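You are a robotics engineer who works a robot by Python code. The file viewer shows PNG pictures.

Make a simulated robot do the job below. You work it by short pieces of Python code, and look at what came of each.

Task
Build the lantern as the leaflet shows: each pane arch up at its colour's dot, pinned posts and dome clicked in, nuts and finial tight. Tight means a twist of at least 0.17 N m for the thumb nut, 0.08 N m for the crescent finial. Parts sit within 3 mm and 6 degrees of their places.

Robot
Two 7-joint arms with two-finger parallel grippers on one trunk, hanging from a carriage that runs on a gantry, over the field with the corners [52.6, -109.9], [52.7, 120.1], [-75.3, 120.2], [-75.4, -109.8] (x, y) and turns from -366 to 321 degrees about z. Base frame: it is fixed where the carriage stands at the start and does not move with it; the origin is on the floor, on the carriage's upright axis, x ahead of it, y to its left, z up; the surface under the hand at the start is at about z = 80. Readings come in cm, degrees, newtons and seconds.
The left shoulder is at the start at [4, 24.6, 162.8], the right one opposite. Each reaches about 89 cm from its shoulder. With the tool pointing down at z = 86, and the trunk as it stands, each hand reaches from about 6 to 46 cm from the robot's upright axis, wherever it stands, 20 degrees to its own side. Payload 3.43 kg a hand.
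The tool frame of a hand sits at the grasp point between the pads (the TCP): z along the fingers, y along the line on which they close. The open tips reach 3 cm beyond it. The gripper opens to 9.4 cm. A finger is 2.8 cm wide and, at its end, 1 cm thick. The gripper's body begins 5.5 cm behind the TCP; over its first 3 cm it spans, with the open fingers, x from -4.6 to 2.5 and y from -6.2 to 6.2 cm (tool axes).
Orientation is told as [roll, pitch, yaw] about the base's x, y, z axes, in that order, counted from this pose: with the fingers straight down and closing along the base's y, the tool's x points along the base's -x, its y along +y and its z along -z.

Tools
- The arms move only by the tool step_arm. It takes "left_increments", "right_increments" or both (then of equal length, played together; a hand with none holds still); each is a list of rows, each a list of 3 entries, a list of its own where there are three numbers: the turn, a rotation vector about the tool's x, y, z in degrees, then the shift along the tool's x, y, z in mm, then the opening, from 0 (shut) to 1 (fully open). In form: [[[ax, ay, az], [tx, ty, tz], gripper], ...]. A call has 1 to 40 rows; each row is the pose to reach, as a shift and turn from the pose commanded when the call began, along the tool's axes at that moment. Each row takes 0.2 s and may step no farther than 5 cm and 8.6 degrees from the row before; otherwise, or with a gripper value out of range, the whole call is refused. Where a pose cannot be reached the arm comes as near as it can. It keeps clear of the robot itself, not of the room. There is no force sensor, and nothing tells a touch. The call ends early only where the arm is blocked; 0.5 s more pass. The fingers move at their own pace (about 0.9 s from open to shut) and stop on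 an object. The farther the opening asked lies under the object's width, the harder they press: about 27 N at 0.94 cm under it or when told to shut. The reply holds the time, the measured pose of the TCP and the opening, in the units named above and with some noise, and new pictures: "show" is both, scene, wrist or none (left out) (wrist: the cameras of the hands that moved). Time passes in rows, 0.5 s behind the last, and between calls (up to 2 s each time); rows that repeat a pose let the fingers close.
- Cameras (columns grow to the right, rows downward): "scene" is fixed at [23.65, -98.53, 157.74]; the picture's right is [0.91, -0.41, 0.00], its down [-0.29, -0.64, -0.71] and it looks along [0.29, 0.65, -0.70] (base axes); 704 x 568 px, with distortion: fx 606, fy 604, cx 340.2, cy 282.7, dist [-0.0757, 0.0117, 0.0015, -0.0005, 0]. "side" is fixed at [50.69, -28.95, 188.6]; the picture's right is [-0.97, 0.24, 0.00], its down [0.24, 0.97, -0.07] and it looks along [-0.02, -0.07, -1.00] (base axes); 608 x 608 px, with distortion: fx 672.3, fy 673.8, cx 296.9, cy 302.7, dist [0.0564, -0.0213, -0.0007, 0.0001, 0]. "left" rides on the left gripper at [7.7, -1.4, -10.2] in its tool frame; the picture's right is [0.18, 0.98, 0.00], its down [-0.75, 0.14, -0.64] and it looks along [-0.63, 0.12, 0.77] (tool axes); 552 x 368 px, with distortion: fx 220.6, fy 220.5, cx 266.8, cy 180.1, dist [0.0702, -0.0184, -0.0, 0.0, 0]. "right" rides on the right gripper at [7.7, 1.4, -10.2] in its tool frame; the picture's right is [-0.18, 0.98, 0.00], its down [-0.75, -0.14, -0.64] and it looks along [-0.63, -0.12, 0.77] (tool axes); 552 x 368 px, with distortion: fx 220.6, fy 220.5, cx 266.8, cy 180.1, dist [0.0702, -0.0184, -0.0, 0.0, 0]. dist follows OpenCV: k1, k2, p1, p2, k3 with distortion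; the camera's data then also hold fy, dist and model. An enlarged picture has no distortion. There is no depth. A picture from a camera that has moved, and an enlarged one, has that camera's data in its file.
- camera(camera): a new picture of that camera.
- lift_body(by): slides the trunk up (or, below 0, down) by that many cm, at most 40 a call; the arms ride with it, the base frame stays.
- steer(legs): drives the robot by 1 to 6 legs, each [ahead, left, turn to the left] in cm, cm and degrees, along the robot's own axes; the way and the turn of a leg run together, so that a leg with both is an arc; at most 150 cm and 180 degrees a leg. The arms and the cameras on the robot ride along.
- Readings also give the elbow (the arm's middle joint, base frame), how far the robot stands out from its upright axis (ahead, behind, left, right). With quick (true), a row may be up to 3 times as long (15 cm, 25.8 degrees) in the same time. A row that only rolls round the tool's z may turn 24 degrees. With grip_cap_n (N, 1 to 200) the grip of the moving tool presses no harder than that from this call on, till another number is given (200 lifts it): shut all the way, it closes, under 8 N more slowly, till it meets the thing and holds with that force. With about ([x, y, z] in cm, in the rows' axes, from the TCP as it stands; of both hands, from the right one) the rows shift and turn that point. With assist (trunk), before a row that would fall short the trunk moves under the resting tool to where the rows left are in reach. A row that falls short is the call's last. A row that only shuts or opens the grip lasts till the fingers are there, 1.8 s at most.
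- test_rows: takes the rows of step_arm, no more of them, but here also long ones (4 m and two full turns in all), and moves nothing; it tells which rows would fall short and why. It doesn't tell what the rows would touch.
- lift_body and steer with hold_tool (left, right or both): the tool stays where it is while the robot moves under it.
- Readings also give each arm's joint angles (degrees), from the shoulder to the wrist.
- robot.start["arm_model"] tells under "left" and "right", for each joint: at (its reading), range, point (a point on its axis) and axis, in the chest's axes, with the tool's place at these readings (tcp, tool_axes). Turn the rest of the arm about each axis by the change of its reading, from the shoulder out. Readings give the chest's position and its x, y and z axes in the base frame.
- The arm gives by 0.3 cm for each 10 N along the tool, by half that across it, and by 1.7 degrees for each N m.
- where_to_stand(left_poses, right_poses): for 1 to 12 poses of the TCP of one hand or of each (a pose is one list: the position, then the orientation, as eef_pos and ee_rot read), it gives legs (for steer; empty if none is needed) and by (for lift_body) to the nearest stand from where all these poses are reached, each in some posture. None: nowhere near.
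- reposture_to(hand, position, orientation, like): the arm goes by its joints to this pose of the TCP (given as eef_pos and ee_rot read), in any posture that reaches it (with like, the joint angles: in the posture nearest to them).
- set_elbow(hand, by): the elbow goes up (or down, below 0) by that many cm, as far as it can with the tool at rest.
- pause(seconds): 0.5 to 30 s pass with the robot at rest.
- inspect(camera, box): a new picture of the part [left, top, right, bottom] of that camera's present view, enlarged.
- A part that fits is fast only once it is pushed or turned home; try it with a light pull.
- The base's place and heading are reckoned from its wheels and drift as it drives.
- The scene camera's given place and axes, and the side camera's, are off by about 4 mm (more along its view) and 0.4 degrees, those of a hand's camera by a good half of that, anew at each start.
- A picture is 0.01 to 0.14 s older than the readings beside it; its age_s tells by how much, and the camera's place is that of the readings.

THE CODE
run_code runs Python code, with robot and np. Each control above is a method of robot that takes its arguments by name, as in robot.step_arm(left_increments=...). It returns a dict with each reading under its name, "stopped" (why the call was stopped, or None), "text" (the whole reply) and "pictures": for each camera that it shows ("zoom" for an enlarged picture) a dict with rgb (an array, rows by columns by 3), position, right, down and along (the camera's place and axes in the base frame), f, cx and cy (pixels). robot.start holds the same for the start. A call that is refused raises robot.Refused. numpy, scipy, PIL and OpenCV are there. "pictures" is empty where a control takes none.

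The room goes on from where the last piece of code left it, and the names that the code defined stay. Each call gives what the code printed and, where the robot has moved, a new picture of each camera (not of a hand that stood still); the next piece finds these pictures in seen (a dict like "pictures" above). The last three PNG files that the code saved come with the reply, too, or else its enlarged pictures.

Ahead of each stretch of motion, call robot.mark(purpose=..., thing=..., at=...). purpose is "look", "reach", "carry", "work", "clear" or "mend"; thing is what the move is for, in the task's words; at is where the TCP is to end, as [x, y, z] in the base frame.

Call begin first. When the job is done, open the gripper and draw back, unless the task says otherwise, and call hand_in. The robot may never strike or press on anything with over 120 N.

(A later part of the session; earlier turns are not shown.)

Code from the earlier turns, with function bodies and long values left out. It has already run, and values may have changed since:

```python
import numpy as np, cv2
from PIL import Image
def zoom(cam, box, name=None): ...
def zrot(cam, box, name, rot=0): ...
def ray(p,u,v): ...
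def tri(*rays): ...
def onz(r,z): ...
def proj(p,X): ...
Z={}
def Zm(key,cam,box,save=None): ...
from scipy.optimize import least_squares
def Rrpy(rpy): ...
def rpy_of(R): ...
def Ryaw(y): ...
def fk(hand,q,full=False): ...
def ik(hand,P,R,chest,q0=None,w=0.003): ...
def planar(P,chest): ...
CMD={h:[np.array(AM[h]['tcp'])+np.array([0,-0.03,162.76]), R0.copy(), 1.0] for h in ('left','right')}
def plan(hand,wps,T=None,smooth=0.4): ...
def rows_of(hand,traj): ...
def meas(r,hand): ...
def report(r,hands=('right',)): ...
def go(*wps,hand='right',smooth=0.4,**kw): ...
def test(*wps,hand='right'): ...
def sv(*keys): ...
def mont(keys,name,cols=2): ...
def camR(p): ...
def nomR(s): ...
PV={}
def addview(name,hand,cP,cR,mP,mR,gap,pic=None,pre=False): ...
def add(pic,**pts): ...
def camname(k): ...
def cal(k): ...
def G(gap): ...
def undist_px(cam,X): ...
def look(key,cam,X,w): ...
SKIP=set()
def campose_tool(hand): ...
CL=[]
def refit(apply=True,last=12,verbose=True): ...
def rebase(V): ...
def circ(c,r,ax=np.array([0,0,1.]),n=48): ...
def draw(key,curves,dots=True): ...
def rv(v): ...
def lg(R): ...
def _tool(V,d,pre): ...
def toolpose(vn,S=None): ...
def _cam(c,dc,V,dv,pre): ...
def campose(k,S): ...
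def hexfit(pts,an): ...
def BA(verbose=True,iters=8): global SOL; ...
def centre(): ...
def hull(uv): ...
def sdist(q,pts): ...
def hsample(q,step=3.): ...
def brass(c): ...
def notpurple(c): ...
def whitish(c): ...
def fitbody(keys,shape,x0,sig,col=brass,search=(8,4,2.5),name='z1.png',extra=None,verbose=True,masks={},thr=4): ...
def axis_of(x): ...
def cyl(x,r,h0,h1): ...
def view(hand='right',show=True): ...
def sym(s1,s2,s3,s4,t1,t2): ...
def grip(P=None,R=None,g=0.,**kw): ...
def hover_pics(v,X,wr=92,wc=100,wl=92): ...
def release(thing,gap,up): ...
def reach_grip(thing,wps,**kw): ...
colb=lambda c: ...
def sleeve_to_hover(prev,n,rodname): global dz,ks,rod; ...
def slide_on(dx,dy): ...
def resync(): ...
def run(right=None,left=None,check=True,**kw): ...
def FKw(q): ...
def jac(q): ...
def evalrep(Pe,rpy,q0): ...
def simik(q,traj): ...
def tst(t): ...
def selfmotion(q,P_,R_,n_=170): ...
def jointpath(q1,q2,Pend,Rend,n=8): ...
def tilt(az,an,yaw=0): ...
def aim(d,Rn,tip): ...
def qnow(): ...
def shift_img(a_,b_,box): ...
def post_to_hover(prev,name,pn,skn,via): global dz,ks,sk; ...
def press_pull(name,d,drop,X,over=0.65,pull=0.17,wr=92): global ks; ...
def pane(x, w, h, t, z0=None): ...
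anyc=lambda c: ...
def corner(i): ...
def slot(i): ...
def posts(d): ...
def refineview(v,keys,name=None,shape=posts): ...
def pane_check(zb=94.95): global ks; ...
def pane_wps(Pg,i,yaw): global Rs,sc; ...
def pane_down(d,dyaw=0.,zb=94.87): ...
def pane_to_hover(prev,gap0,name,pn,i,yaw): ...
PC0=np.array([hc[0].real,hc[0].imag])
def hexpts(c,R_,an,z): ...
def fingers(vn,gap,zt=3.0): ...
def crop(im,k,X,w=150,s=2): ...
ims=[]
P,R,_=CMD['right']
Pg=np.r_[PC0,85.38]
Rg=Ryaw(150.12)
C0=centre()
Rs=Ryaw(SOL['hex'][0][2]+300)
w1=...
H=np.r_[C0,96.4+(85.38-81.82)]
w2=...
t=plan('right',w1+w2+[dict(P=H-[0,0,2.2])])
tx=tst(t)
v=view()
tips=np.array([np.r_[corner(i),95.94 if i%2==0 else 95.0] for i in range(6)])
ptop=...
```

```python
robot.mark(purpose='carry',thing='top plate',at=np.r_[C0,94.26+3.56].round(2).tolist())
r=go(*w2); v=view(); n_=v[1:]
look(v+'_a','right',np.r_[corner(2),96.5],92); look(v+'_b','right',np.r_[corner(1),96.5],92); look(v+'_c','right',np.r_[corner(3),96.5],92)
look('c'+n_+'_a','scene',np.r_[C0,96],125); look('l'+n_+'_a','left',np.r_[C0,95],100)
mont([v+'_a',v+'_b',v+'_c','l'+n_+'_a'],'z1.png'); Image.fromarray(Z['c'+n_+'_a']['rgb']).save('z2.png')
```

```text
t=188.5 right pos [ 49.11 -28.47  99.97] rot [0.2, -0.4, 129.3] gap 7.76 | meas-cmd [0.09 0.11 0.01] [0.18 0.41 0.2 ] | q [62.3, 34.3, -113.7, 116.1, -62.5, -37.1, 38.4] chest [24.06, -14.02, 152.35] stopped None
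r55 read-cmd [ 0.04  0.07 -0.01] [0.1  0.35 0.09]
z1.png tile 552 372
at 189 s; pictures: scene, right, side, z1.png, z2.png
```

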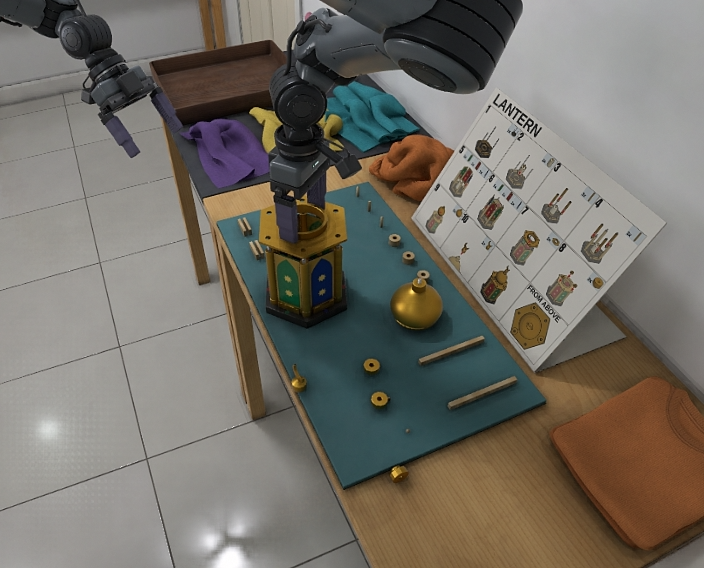

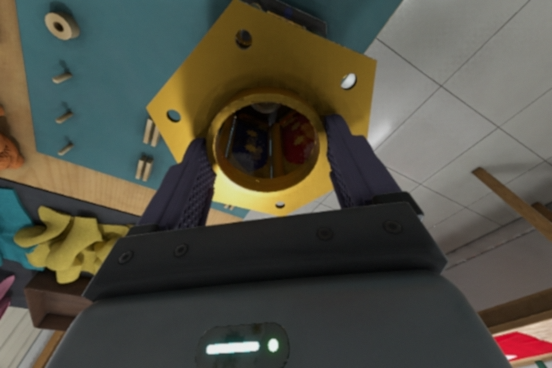

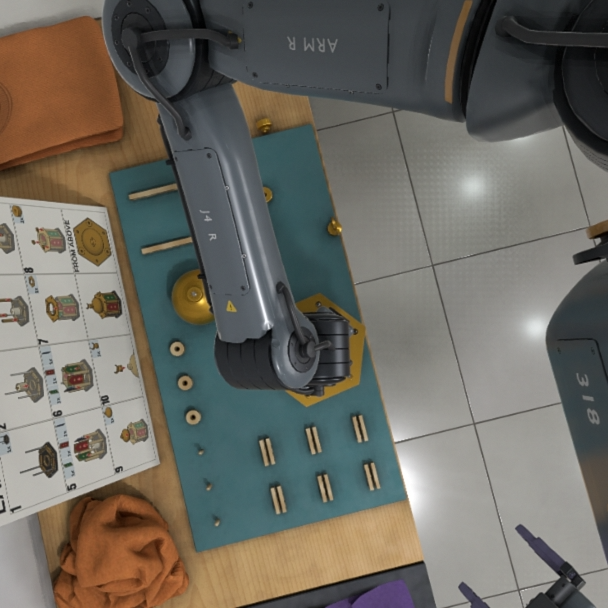

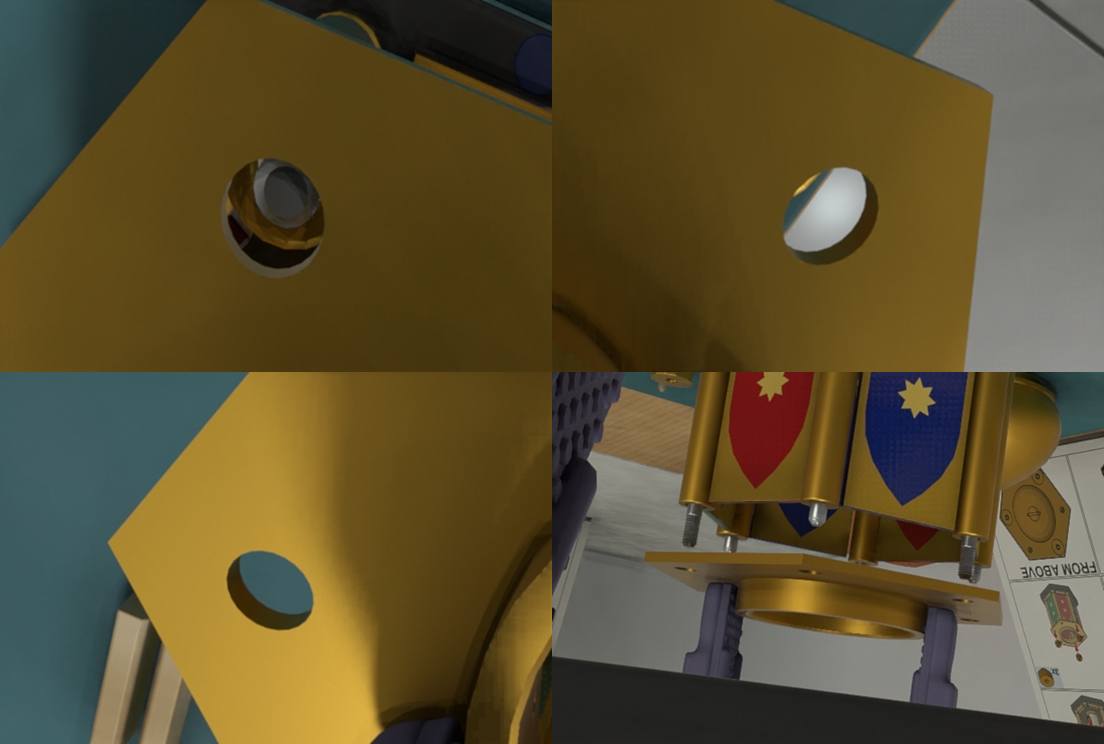

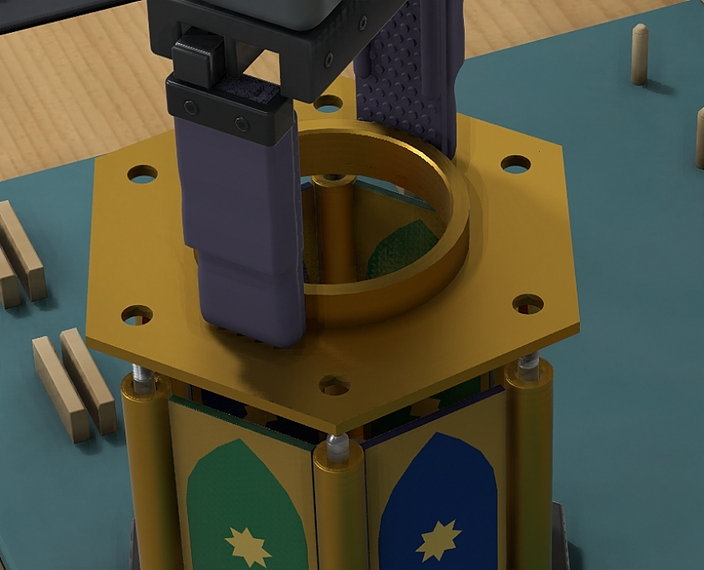

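```python
ob=[('c55_a',0,137,315),('c55_a',1,335,385),('c55_a',2,528,304),('c55_a',3,515,164),('c55_a',4,327,103),('c55_a',5,142,174),
('r55_a',2,273,218),('r55_b',1,278.5,216),('r55_c',3,270,218),('l55_a',0,134,197),('l55_a',5,259,199),('l55_a',4,410,228),('l55_a',3,437,247)]
an0=SOL['hex'][0][2]
def f(x,show=False):
    SOL['v']['r55']=x[6:12]; R=rv([x[3],x[4],0])@rv([0,0,x[5]]); out=[]
    for k,i,u,v_ in ob:
        X=x[:3]+R@[6.195*np.cos(np.radians(an0+60*i)),6.195*np.sin(np.radians(an0+60*i)),0]; out+=list(proj(cal(k),X)[0]-[u,v_])
    out+=list(proj(cal('r55_a'),SOL['p']['rodB'])[0]-[285,194])
    return np.r_[np.array(out)/1.3,x[6:9]/0.08,x[9:]/0.2]
s=least_squares(f,np.r_[C0,96.8,0,0,0,np.zeros(6)]); print(s.x,s.fun.round(1)); xp=s.x; print(C0-xp[:2])
```

```text
[ 49.027 -28.477  96.811   0.481   0.732   0.318   0.049   0.007   0.023   0.071  -0.067  -0.112] [ -0.   -1.2  -0.   -0.5  -0.1   0.5   0.5   0.6   0.7  -0.1   0.2  -1.3  -1.3   0.1  -0.7  -0.1  -0.6   0.6   0.1  -1.4  -0.8  -0.4   0.7  -1.4 -14.5  -1.9
   2.5  -0.4   0.6   0.1   0.3   0.4  -0.3  -0.6]
[-0.011 -0.1  ]
at 189 s; pictures: none, as the robot has not moved
```

```python
ob=[o for o in ob if not (o[0]=='l55_a' and o[1]==4)]
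s=least_squares(f,np.r_[C0,96.8,0,0,0,np.zeros(6)]); print(s.x,s.fun.round(1)); xp=s.x; print(C0-xp[:2])
print(proj(cal('l55_a'),[np.r_[corner(i),96.8] for i in range(6)]))
```

```text
[ 49.03  -28.471  96.801   0.379   0.773   0.306   0.053   0.013   0.015   0.047  -0.044  -0.136] [  0.   -1.2  -0.1  -0.7  -0.1   0.5   0.6   0.9   0.8   0.3   0.3  -1.1  -1.4   0.2  -0.7  -0.   -0.6   0.5   0.3  -1.5  -0.6  -0.7 -14.4  -2.2   2.5  -0.6
   0.7   0.2   0.2   0.2  -0.2  -0.7]
[-0.014 -0.105]
[[133.542 193.127]
 [171.283 216.984]
 [302.406 240.622]
 [415.908 245.866]
 [409.655 225.564]
 [257.666 195.937]]
at 189 s; pictures: none, as the robot has not moved
```

```python
ob=[o for o in ob if not (o[0]=='l55_a' and o[1]==3)]+[('l55_a',4,410,228)]
s=least_squares(f,np.r_[C0,96.8,0,0,0,np.zeros(6)]); print(s.x,s.fun.round(1)); xp=s.x; print(C0-xp[:2])
```

```text
[ 49.002 -28.51   96.841   0.383   0.516   0.294   0.028  -0.018   0.062   0.043  -0.053  -0.055] [-0.4 -0.7 -0.5 -0.4 -0.4  0.1  0.3  0.2  0.5 -0.  -0.1 -0.8 -0.  -0.3 -0.1 -0.2 -0.5  0.2 -0.6 -1.3 -1.6 -0.3 -0.1 -0.9  0.5  0.3  0.4 -0.2  0.8  0.2 -0.3
 -0.3]
[ 0.014 -0.067]
at 189 s; pictures: none, as the robot has not moved
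```

```python
Rn=rv([-0.3,-0.4,-0.3])@CMD['right'][1]; P=aim([0.015,-0.065],Rn,[0,0,3.2])
def down(P0_,dzv,v): return dict(P=P0_+np.array([0,0,-dzv]),v=v)
t=plan('right',[dict(P=P+[0,0,-0.1],R=Rn,t=0.3),down(P,2.24,1.4)])
r=run(right=t); v=view(); n_=v[1:]; SKIP.add(CL[-1][0])
look(v+'_a','right',np.r_[C0,95],330); look('c'+n_+'_a','scene',np.r_[C0,95],125); look('l'+n_+'_a','left',np.r_[C0,94],100)
mont([v+'_a','l'+n_+'_a'],'z1.png'); Image.fromarray(Z['c'+n_+'_a']['rgb']).save('z2.png')
```

```text
t=191.1 right pos [ 48.93 -28.63  97.95] rot [-0.1, 0.5, 128.7] gap 7.76 | meas-cmd [-0.08 -0.01  0.23] [-0.03  0.01 -0.1 ] | q [60.8, 33.2, -115.7, 113.0, -58.9, -38.6, 36.2] chest [24.06, -14.02, 152.35] stopped None
r56 read-cmd [-0.06  0.03  0.19] [-0.08 -0.12 -0.14]
z1.png tile 552 372
at 191 s; pictures: scene, right, side, z1.png, z2.png
```

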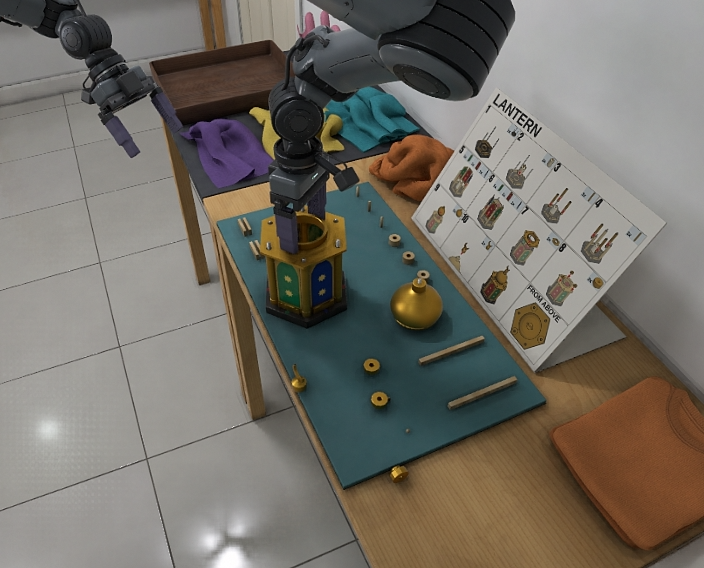

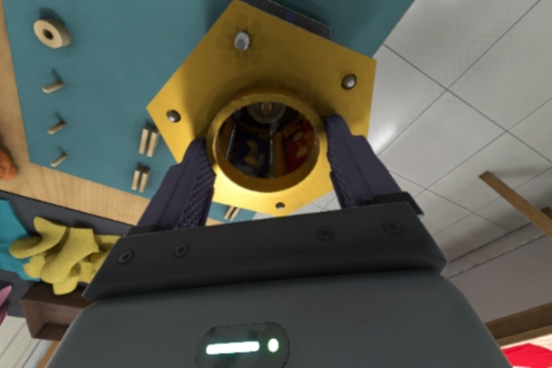

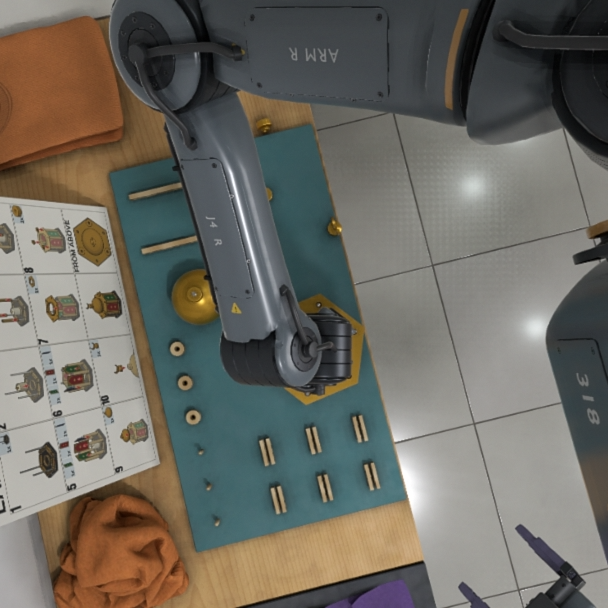

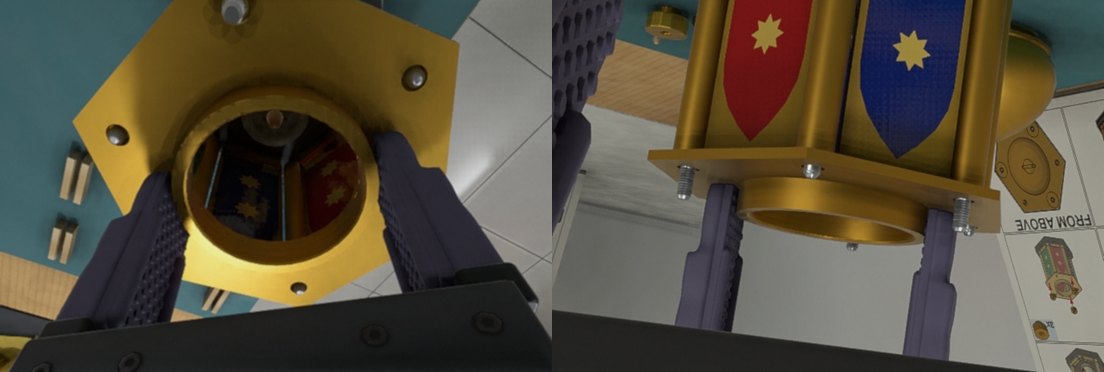

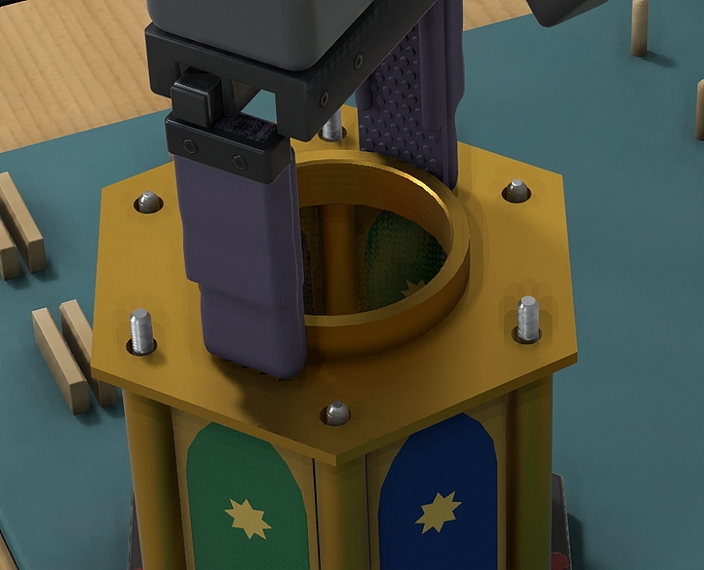

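```python
def prism(c,R_,an,z0,z1,n=12,Rm=np.eye(3)):
    t=np.radians(an+360/n*np.arange(n)); ring=np.c_[R_*np.cos(t),R_*np.sin(t),np.zeros(n)]
    return np.array(c)+np.vstack([ring+[0,0,z0],ring+[0,0,z1]])@Rm.T
n1=SOL['p']['nut1']; n2=SOL['p']['nut2']; print(n1,n2)
look('c_n1','scene',n1,60); look('s_n1','side',n1,60); look('l_n2','left',n2,40); look('c_n2','scene',n2,60); look('s_n2','side',n2,60)
look('l_rA','left',np.r_[corner(5),95],45)
mont(['c_n1','s_n1'],'z1.png'); mont(['c_n2','s_n2'],'z2.png'); mont([Z['l_n2']['rgb'][::-1,::-1],Z['l_rA']['rgb'][::-1,::-1]],'z3.png')
```

```text
[ 52.186 -48.156  82.293] [ 50.494 -54.259  82.266]
z1.png tile 704 608
z2.png tile 704 608
z3.png tile 552 372
at 191 s; pictures: z1.png, z2.png, z3.png
```

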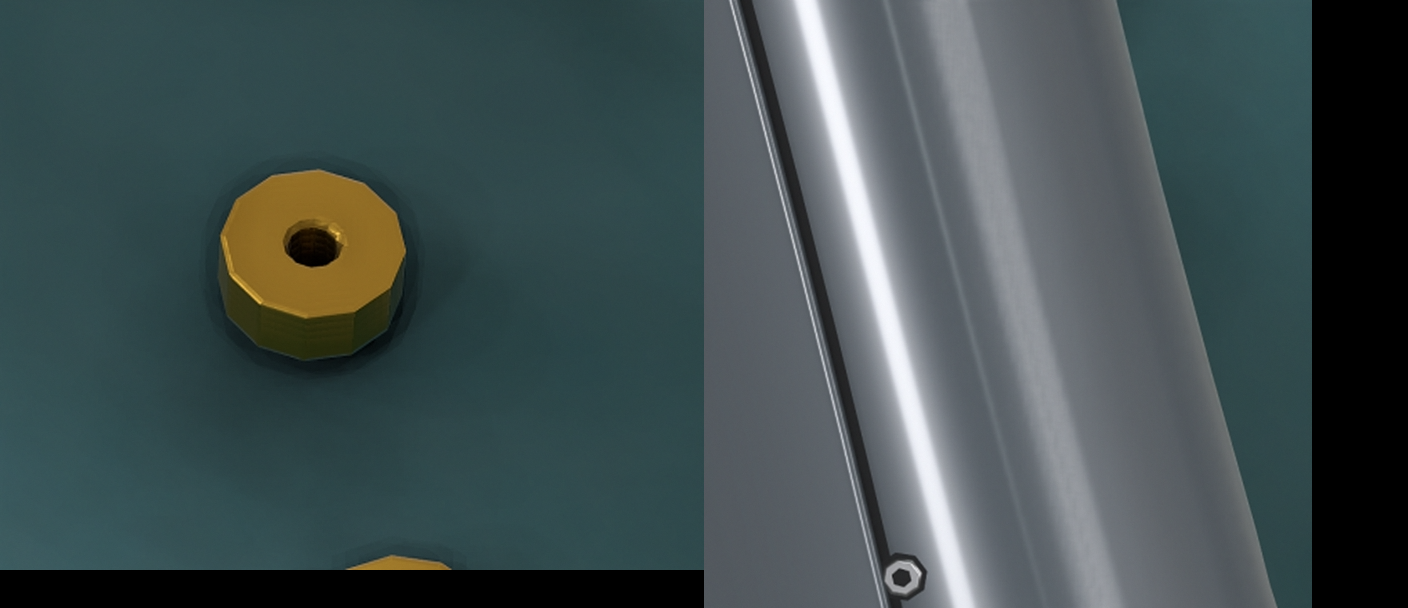

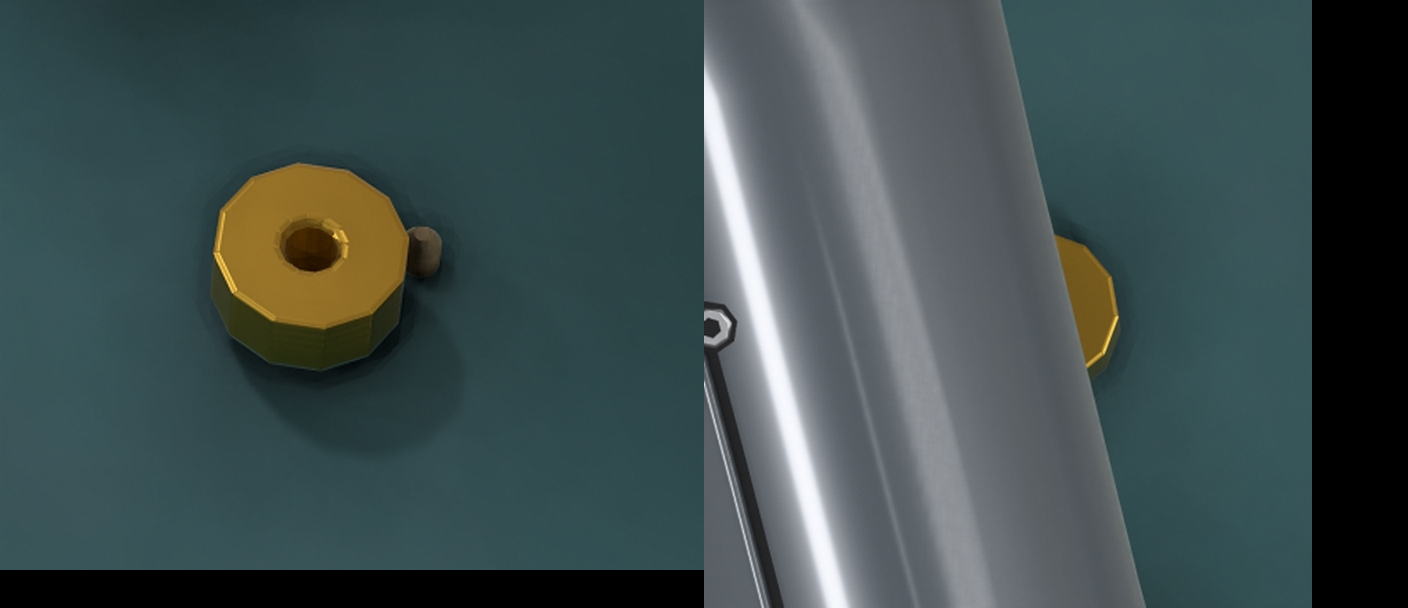

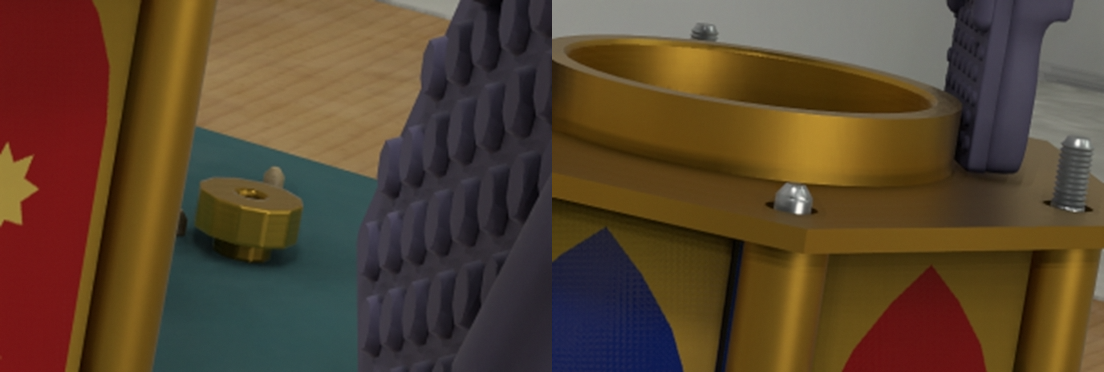

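```python
def nutshape(x,h=1.0): return [prism(x[:3],x[4],x[3],-h,0)]
NUT={}
for nm,c,keys in (('nut1',n1,['c_n1','s_nu','r0_nu']),('nut2',n2,['c_n2','s_nu','r0_nu','l_n2'])):
    # start angle from a corner seen in the scene picture
    pc=onz(ray(cal(keys[0]),*((405,252) if nm=='nut1' else (409,234))),c[2]); a0=np.degrees(np.arctan2(pc[1]-c[1],pc[0]-c[0]))
    x=fitbody(keys,lambda x:nutshape(x,x[5]),[*c,a0,1.2,1.0],[.05,.05,.05,3,.05,.1],col=lambda c:c[...,0]>c[...,2]*1.2,search=(5,3,2),name='z1.png' if nm=='nut1' else 'z2.png'); NUT[nm]=x; print(nm,'corner angle mod 30',x[3]%30)
```

```text
fit [ 52.179 -48.15   82.336 -29.714   1.248   0.986] delta [-0.006  0.006  0.042  0.357  0.048 -0.014] inl {'c_n1': 147, 's_nu': 77, 'r0_nu': 36}
nut1 corner angle mod 30 0.28608917497399844
fit [ 50.497 -54.251  82.317 -18.748   1.252   0.966] delta [ 0.003  0.007  0.05  -3.864  0.052 -0.034] inl {'c_n2': 171, 's_nu': 67, 'r0_nu': 40, 'l_n2': 16}
nut2 corner angle mod 30 11.252234334829303
at 191 s; pictures: z1.png, z2.png
```

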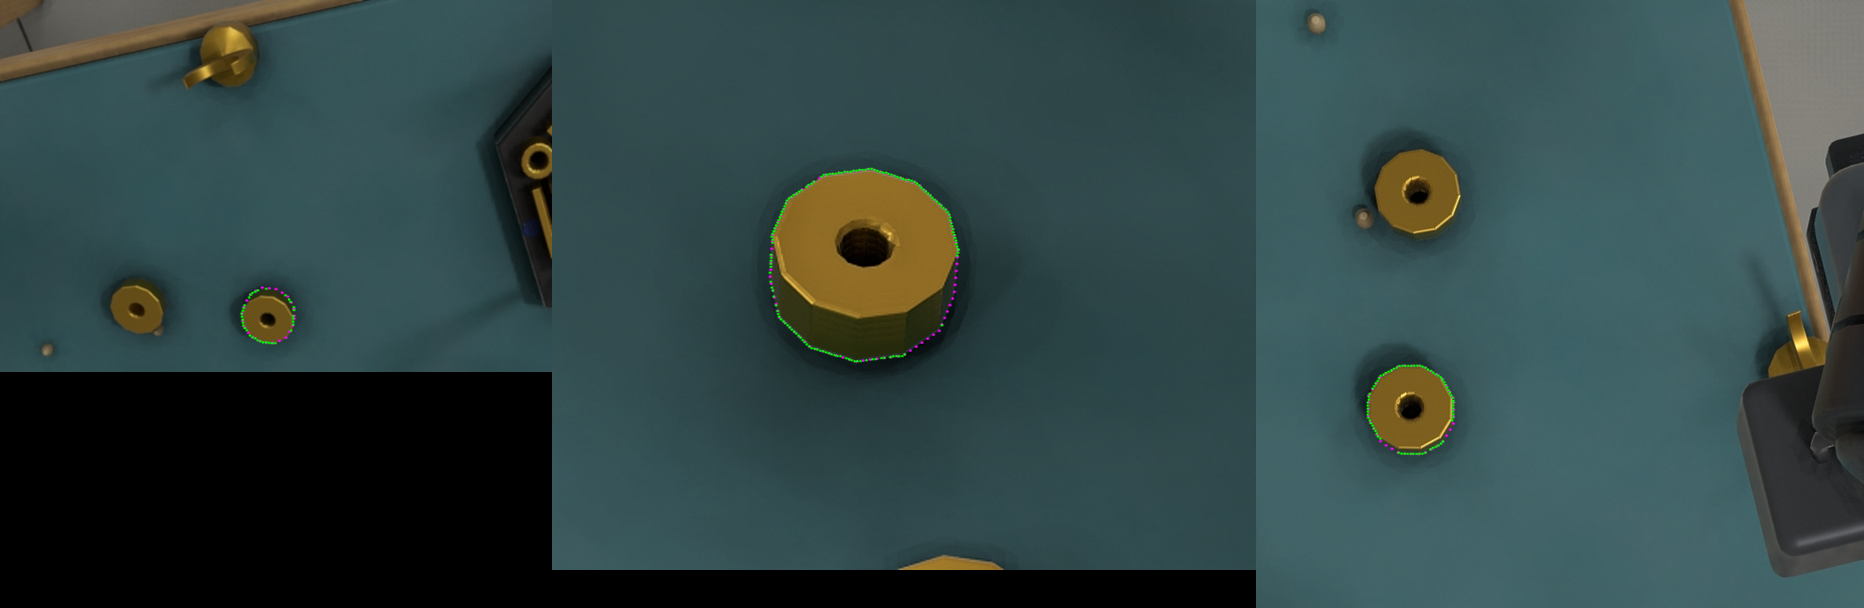

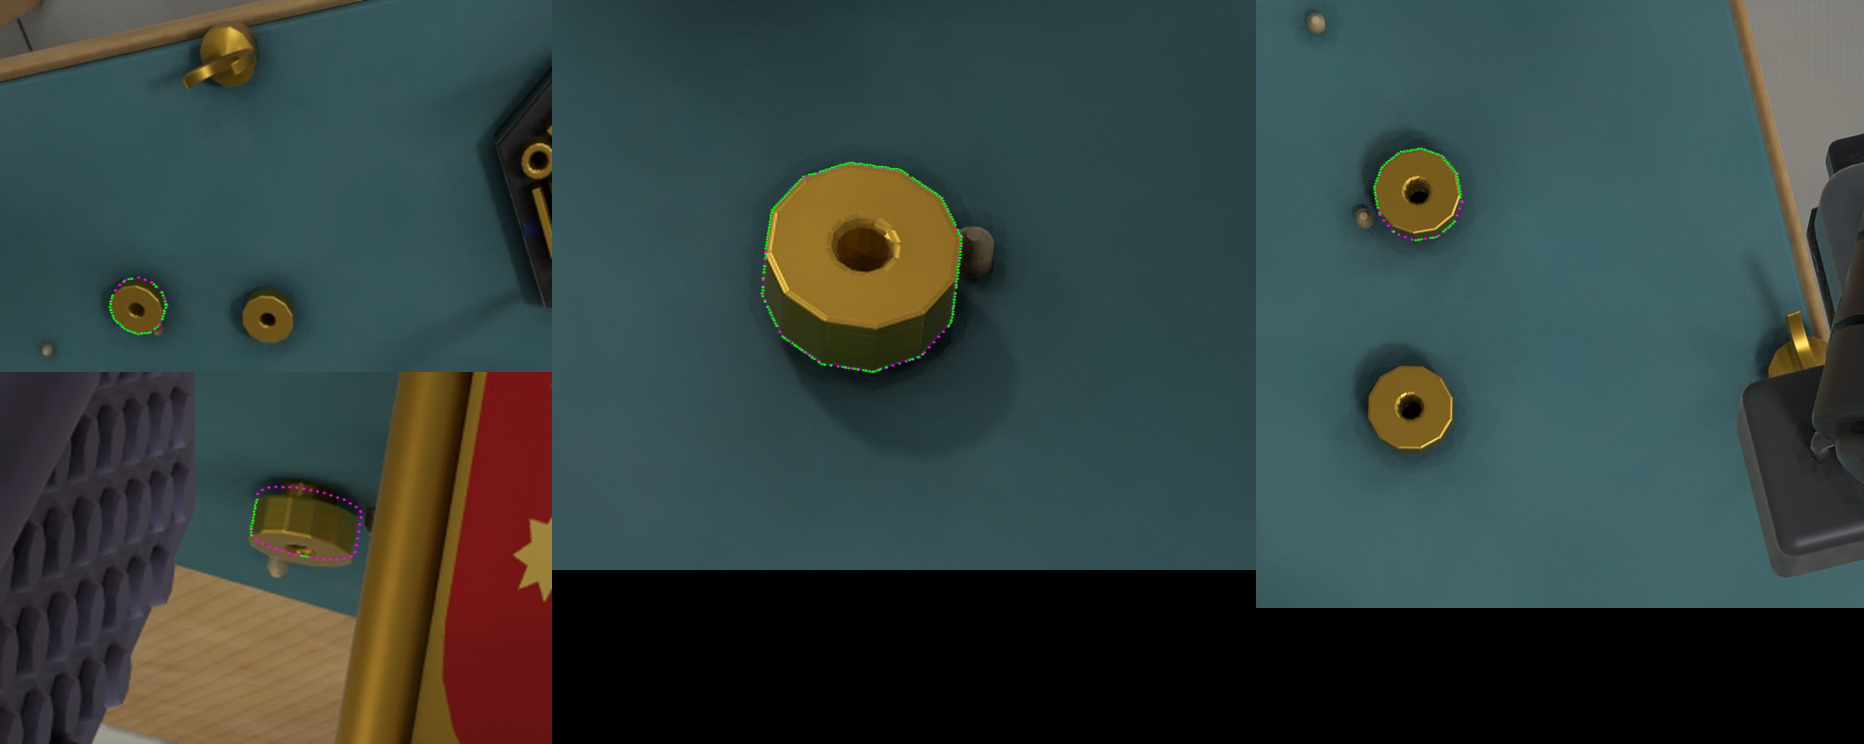

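```python
def yawpath(y0,y1): return y0,y1
P,R,_=CMD['right']; n=NUT['nut1']; Pg=np.r_[n[:2],84.5]; Rg=Ryaw(195.3)
w1=[dict(P=np.r_[P[:2],100.6],v=10),dict(P=np.r_[Pg[:2]+[0,1],99.],R=Rg,g=G(3.8)),dict(P=np.r_[Pg[:2],88],v=18),dict(P=Pg,v=7)]
rod=np.r_[corner(2),95.94]; H=np.r_[rod[:2],95.94+0.5+1.45+2.15]
w2=[dict(P=Pg+[0,0,1.5],v=5),dict(P=np.r_[Pg[:2],101.5],R=Ryaw(255),v=14),dict(P=H+[0,0,1.3],R=Ryaw(315)),dict(P=H,v=4)]
t=plan('right',w1+w2); tx=tst(t); print(tx); print(simik(qnow(),t)[::4].round(0),simik(qnow(),t)[-1])
assert 'fall short' not in tx
release('top plate',9.2,3)
r=reach_grip('thumb nut 1',w1); v=view()
look(v+'_a','right',n[:3],92); look('c'+v[1:]+'_a','scene',np.r_[C0,95],125); sv(v+'_a','c'+v[1:]+'_a')
```

```text
right hand would fall short: row 32, 33, 34, 35 (row 32: joint 5, 7 at its end (1 is at the shoulder); short by 0.2 cm and 21.0 degrees; another posture of the arm reaches the last pose; with assist the robot looks for a place from which the rows are in reach)
[[  61.   34. -115.  114.  -59.  -38.   37.]
 [  67.   44. -120.  119.  -55.  -35.    8.]
 [  74.   57. -128.  116.  -44.  -29.  -42.]
 [  65.   52. -132.   98.  -29.  -22.  -66.]
 [  59.   46. -132.   88.  -23.  -19.  -67.]
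 [  73.   53. -140.  103.  -28.  -22.  -89.]
 [  89.   57. -147.  117.  -36.  -23. -116.]
 [  89.   42. -145.  119.  -38.  -25. -132.]
 [  87.   28. -143.  117.  -39.  -24. -146.]] [  85.983   27.791 -143.494  115.885  -38.553  -24.48  -146.806]
Traceback (most recent call last):
  File "code87", line 8, in <module>
    assert 'fall short' not in tx
           ^^^^^^^^^^^^^^^^^^^^^^
AssertionError
at 191 s; pictures: scene, side
```

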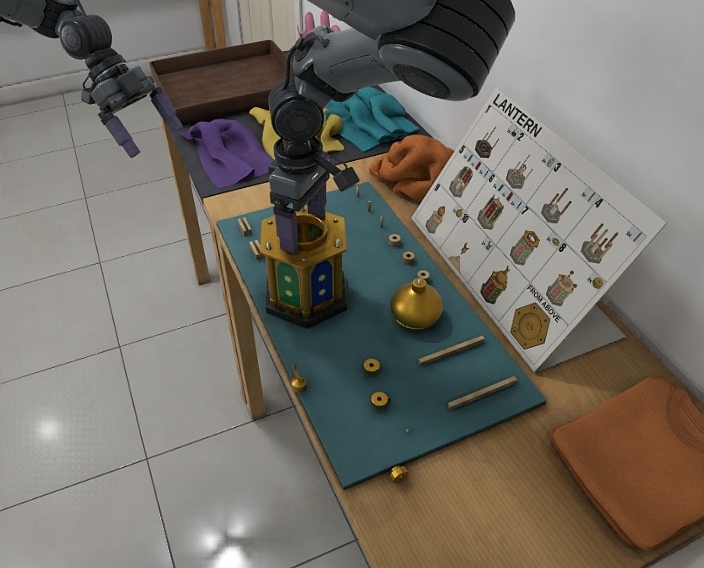

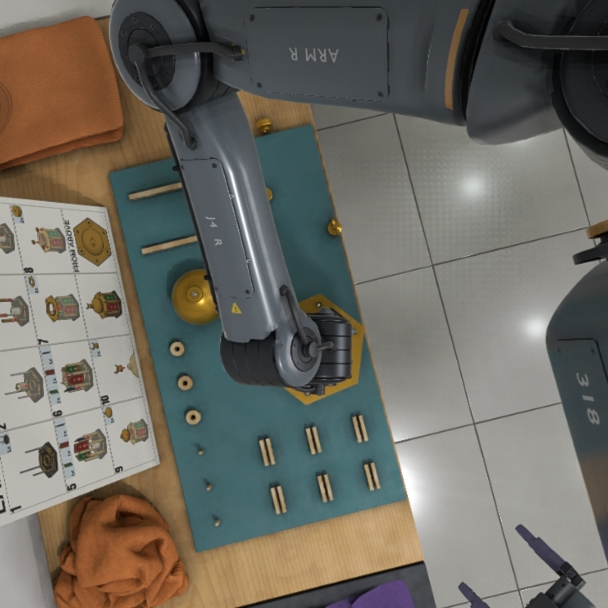

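```python
import re
def rollprobe(t,sign,step=20,n=20):
    s=list(t) if len(t)<=40-n else t[::-1][::int(np.ceil(len(t)/(40-n)))][::-1]
    P,R,g=s[-1] if s else CMD['right']; k=len(s)
    s=s+[(P,rv([0,0,sign*step*(i+1)])@R,g) for i in range(n)]
    rows=rows_of('right',s); tx=robot.test_rows(right_increments=rows)['text']
    m=re.search(r'short: row (\d+)',tx); return (sign*step*(int(m.group(1))-k-1) if m else 'all', tx[tx.find('(row'):][:90])
print('here 129',rollprobe([],1),rollprobe([],-1))
t1=plan('right',w1); print('pick 195',rollprobe(t1,1),rollprobe(t1,-1))
for ye in (195,255):
    t2=plan('right',w1+[dict(P=Pg+[0,0,1.5],v=5),dict(P=np.r_[Pg[:2],101.5],R=Ryaw((195+ye)/2),v=14),dict(P=H+[0,0,1.3],R=Ryaw(ye)),dict(P=H,v=4)])
    print('hover',ye,rollprobe(t2,1),rollprobe(t2,-1))
```

```text
here 129 (180, '(row 10: joint 5, 7 at its end (1 is at the shoulder); short by 0.2 cm and 3.0 degrees; an') (-140, '(row 8: joint 5, 7 at its end (1 is at the shoulder); short by 0.1 cm and 3.0 degrees; ano')
pick 195 ('all', 'h') ('all', 'h')
hover 195 (100, '(row 21: joint 5, 7 at its end (1 is at the shoulder); short by 0.2 cm and 15.0 degrees; a') (-220, '(row 27: joint 5, 7 at its end (1 is at the shoulder); short by 0.2 cm and 14.0 degrees; a')
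hover 255 (40, '(row 18: joint 5, 7 at its end (1 is at the shoulder); short by 0.2 cm and 15.0 degrees; a') (-280, '(row 30: joint 5, 7 at its end (1 is at the shoulder); short by 0.2 cm and 14.0 degrees; a')
at 191 s; pictures: scene, side
```

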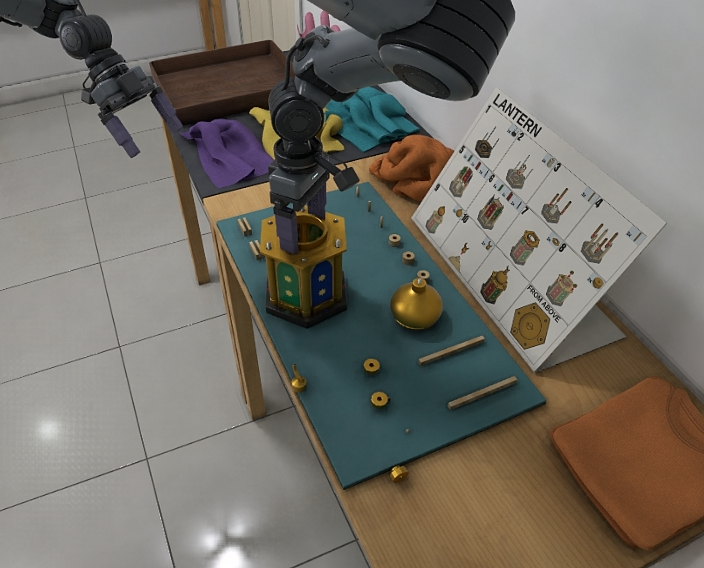

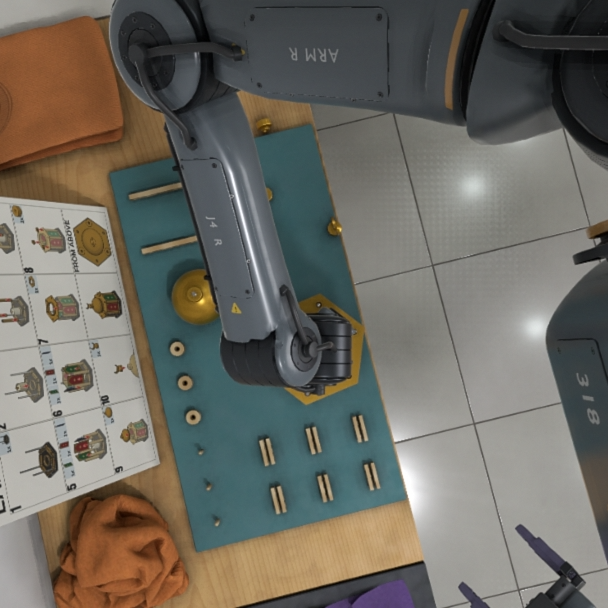

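```python
w2=[dict(P=Pg+[0,0,1.5],v=5),dict(P=np.r_[Pg[:2],101.5],R=Ryaw(240),v=14),dict(P=H+[0,0,1.3],R=Ryaw(285)),dict(P=H,v=4)]
tx=tst(plan('right',w1+w2)); print(tx); assert 'fall short' not in tx
release('top plate',9.2,3)
r=reach_grip('thumb nut 1',w1); v=view()
look(v+'_a','right',n[:3],92); look('c'+v[1:]+'_a','scene',np.r_[C0,95],125); sv(v+'_a','c'+v[1:]+'_a')
```

```text
every row is in reach
t=191.9 right pos [ 49.1  -28.64  97.75] rot [0.0, 0.6, 128.8] gap 9.23 | meas-cmd [ 0.09 -0.02  0.03] [-0.17  0.02  0.  ] | q [60.8, 33.1, -115.6, 112.7, -58.8, -38.4, 36.1] chest [24.07, -14.02, 152.34] stopped None
t=196.8 right pos [ 52.19 -48.12  84.39] rot [0.0, -0.2, -164.5] gap 2.25 | meas-cmd [ 0.01  0.03 -0.11] [-0.05  0.19  0.2 ] | q [51.8, 47.6, -123.1, 84.5, -25.8, -19.7, -72.2] chest [23.97, -14.03, 152.52] stopped None
r57 read-cmd [ 0.06  0.03 -0.12] [-0.06  0.11  0.17]
at 197 s; pictures: scene, right, side, z1.png, z2.png
```

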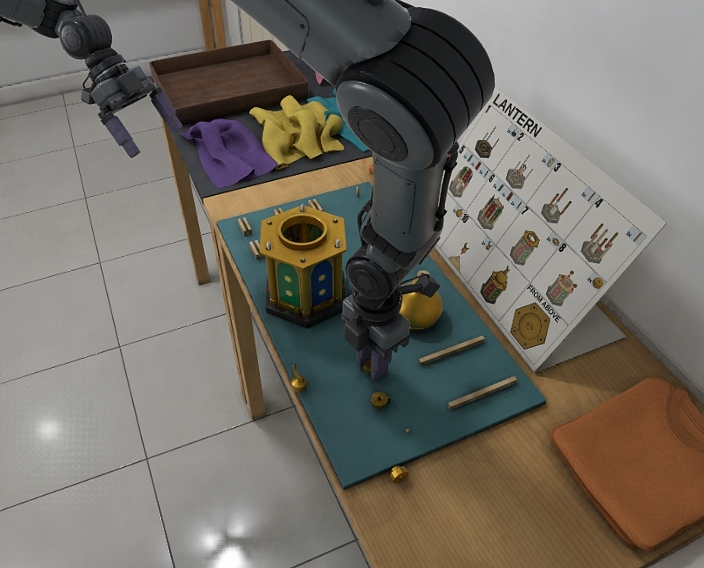

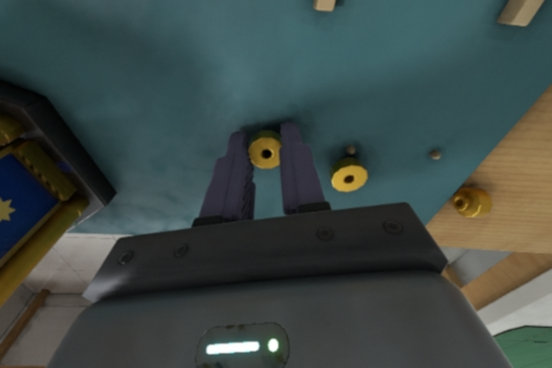

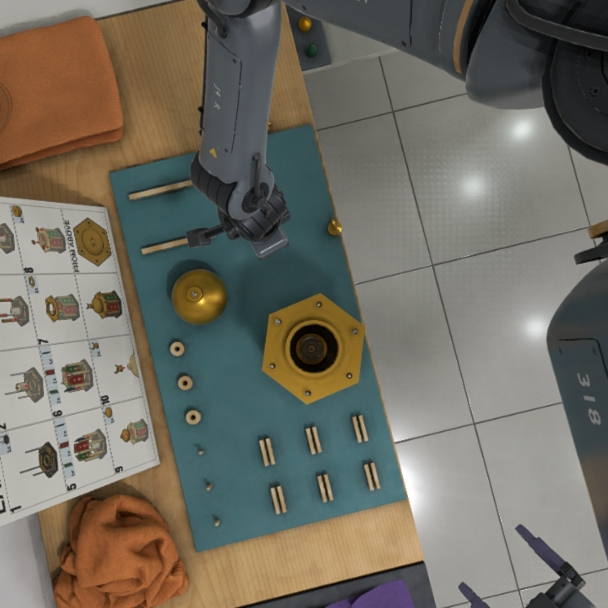

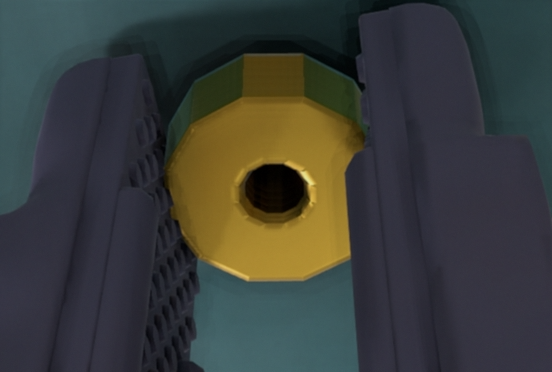

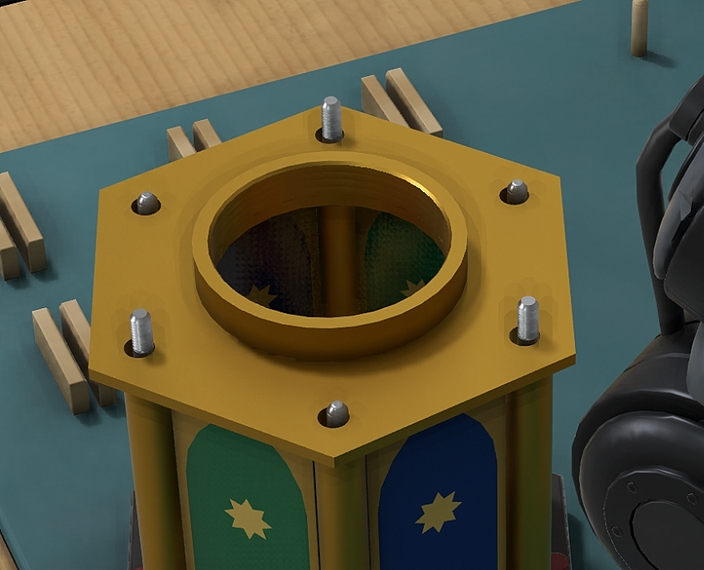

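```python
look('r57_n3','right',[48.2,-65.3,81.3],70); look('s57_l','side',np.r_[C0,95],125)
def intool(key,u,v_,zt):
    P,R=toolpose(PV[key]); o,d=ray(cal(key),u,v_); o=R.T@(o-P); d=R.T@d; return o+d*(zt-o[2])/d[2]
print('nut top centre in tool',intool('r57_a',277,192,2.1))
robot.mark(purpose='carry',thing='thumb nut 1',at=(H-[0,0,0.7]).round(2).tolist())
r=go(*w2); v=view(); ks=hover_pics(v,rod+[0,0,1.0],wr=92,wc=70,wl=60); Pv,Rv=toolpose(v)
def nutfull(x): 
    Rm=rv([x[4],x[5],0]); return [prism(x[:3],1.25,x[3],-1.0,0,Rm=Rm),prism(x[:3],0.66,x[3],-1.45,-1.0,Rm=Rm)]
x=fitbody(ks,nutfull,[*(Pv+Rv@[0,0,2.1]),285+15,0,0],[.15,.15,.15,3,1,1],col=colb,extra=[circ(rod,0.2,n=12),circ(rod-[0,0,1],0.3,n=12)]); print(rod-x[:3], Rv.T@(x[:3]-Pv))
```

```text
nut top centre in tool [-0.106  0.037  2.1  ]
t=200.4 right pos [ 52.9 -33.5 100.1] rot [0.1, 0.0, -75.2] gap 2.25 | meas-cmd [-0.02 -0.12  0.06] [ 0.03 -0.1  -0.2 ] | q [71.3, 39.8, -121.7, 114.8, -54.1, -30.5, -125.4] chest [23.92, -14.02, 152.21] stopped None
r58 read-cmd [-0.03 -0.09  0.12] [ 0.   -0.06 -0.25]
fit [ 52.953 -33.454  98.061 289.373  -0.573   1.811] delta [  0.048  -0.029   0.062 -10.627  -0.573   1.811] inl {'r58_a': 79, 'l58_a': 21, 'c58_a': 56}
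[-0.033  0.074 -2.121] [-0.04   0.039  2.038]
at 200 s; pictures: scene, right, side, z1.png
```

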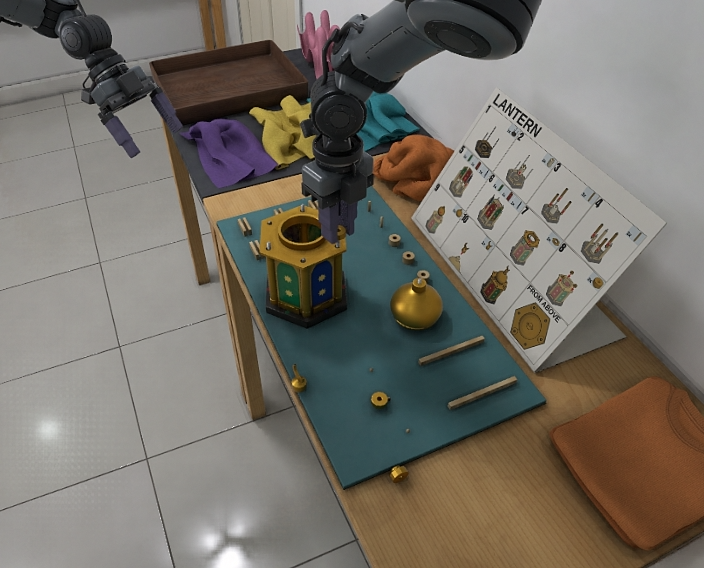

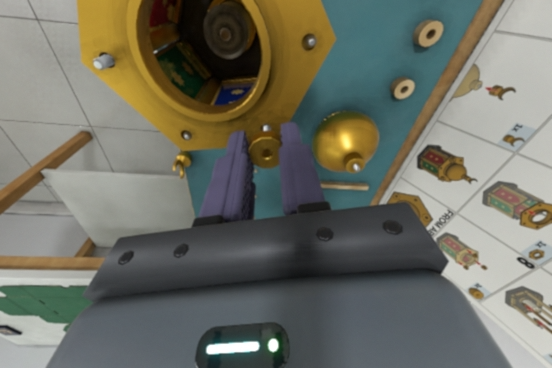

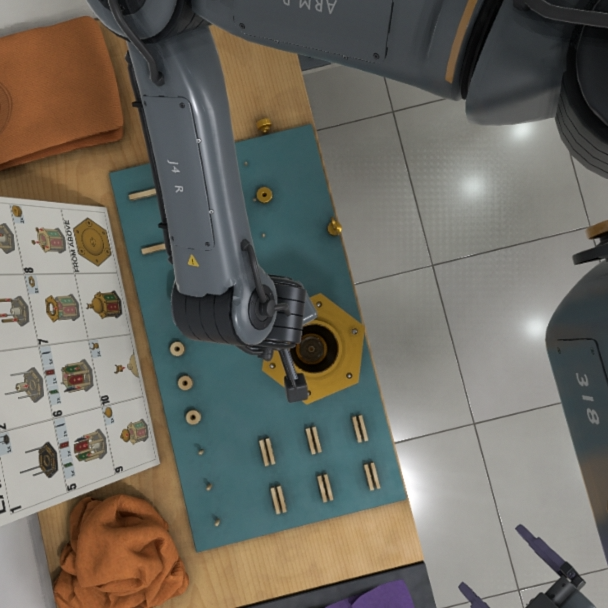

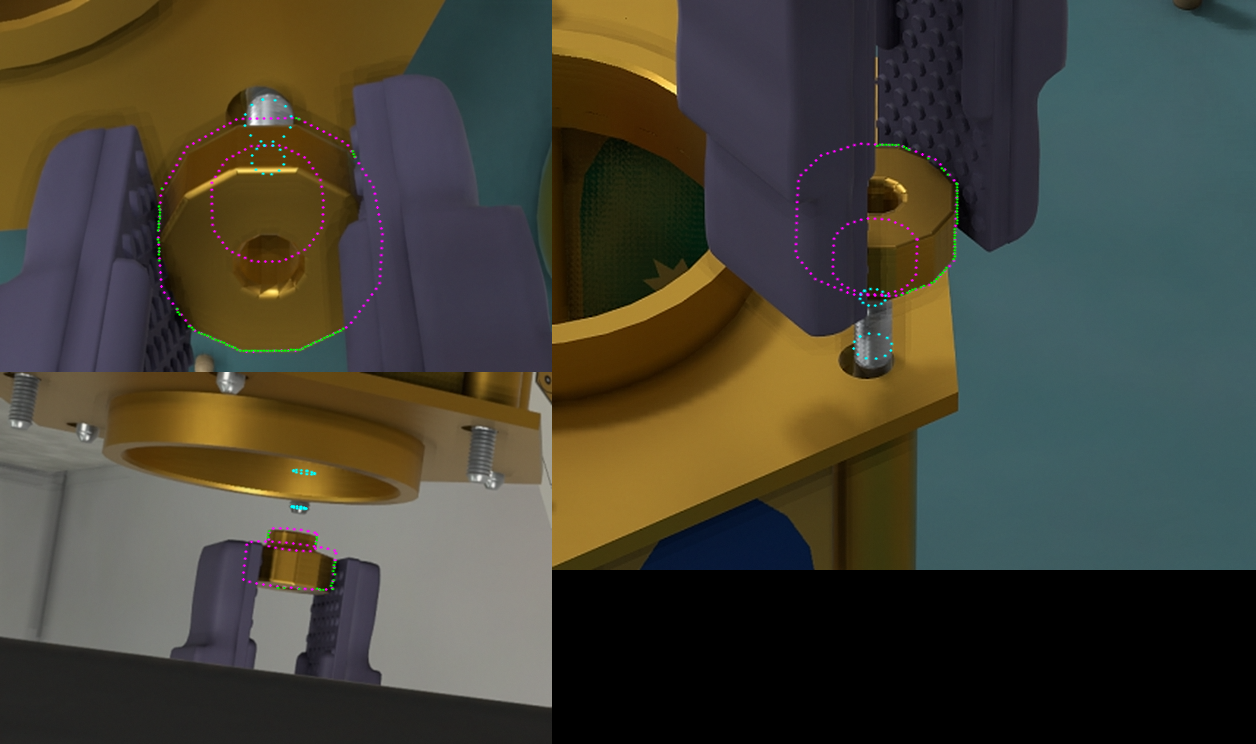

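```python
look('r58_b','right',np.r_[corner(0),95.9],92); look('r58_c','right',np.r_[corner(1),95.0],92); look('r58_d','right',np.r_[corner(3),95.0],92); look('l58_b','left',np.r_[C0,95.5],70)
mont(['r58_b','r58_c','r58_d','l58_b'],'z1.png'); Image.fromarray(Z['s57_l']['rgb']).save('z2.png')
```

```text
z1.png tile 552 372
at 200 s; pictures: z1.png, z2.png
```

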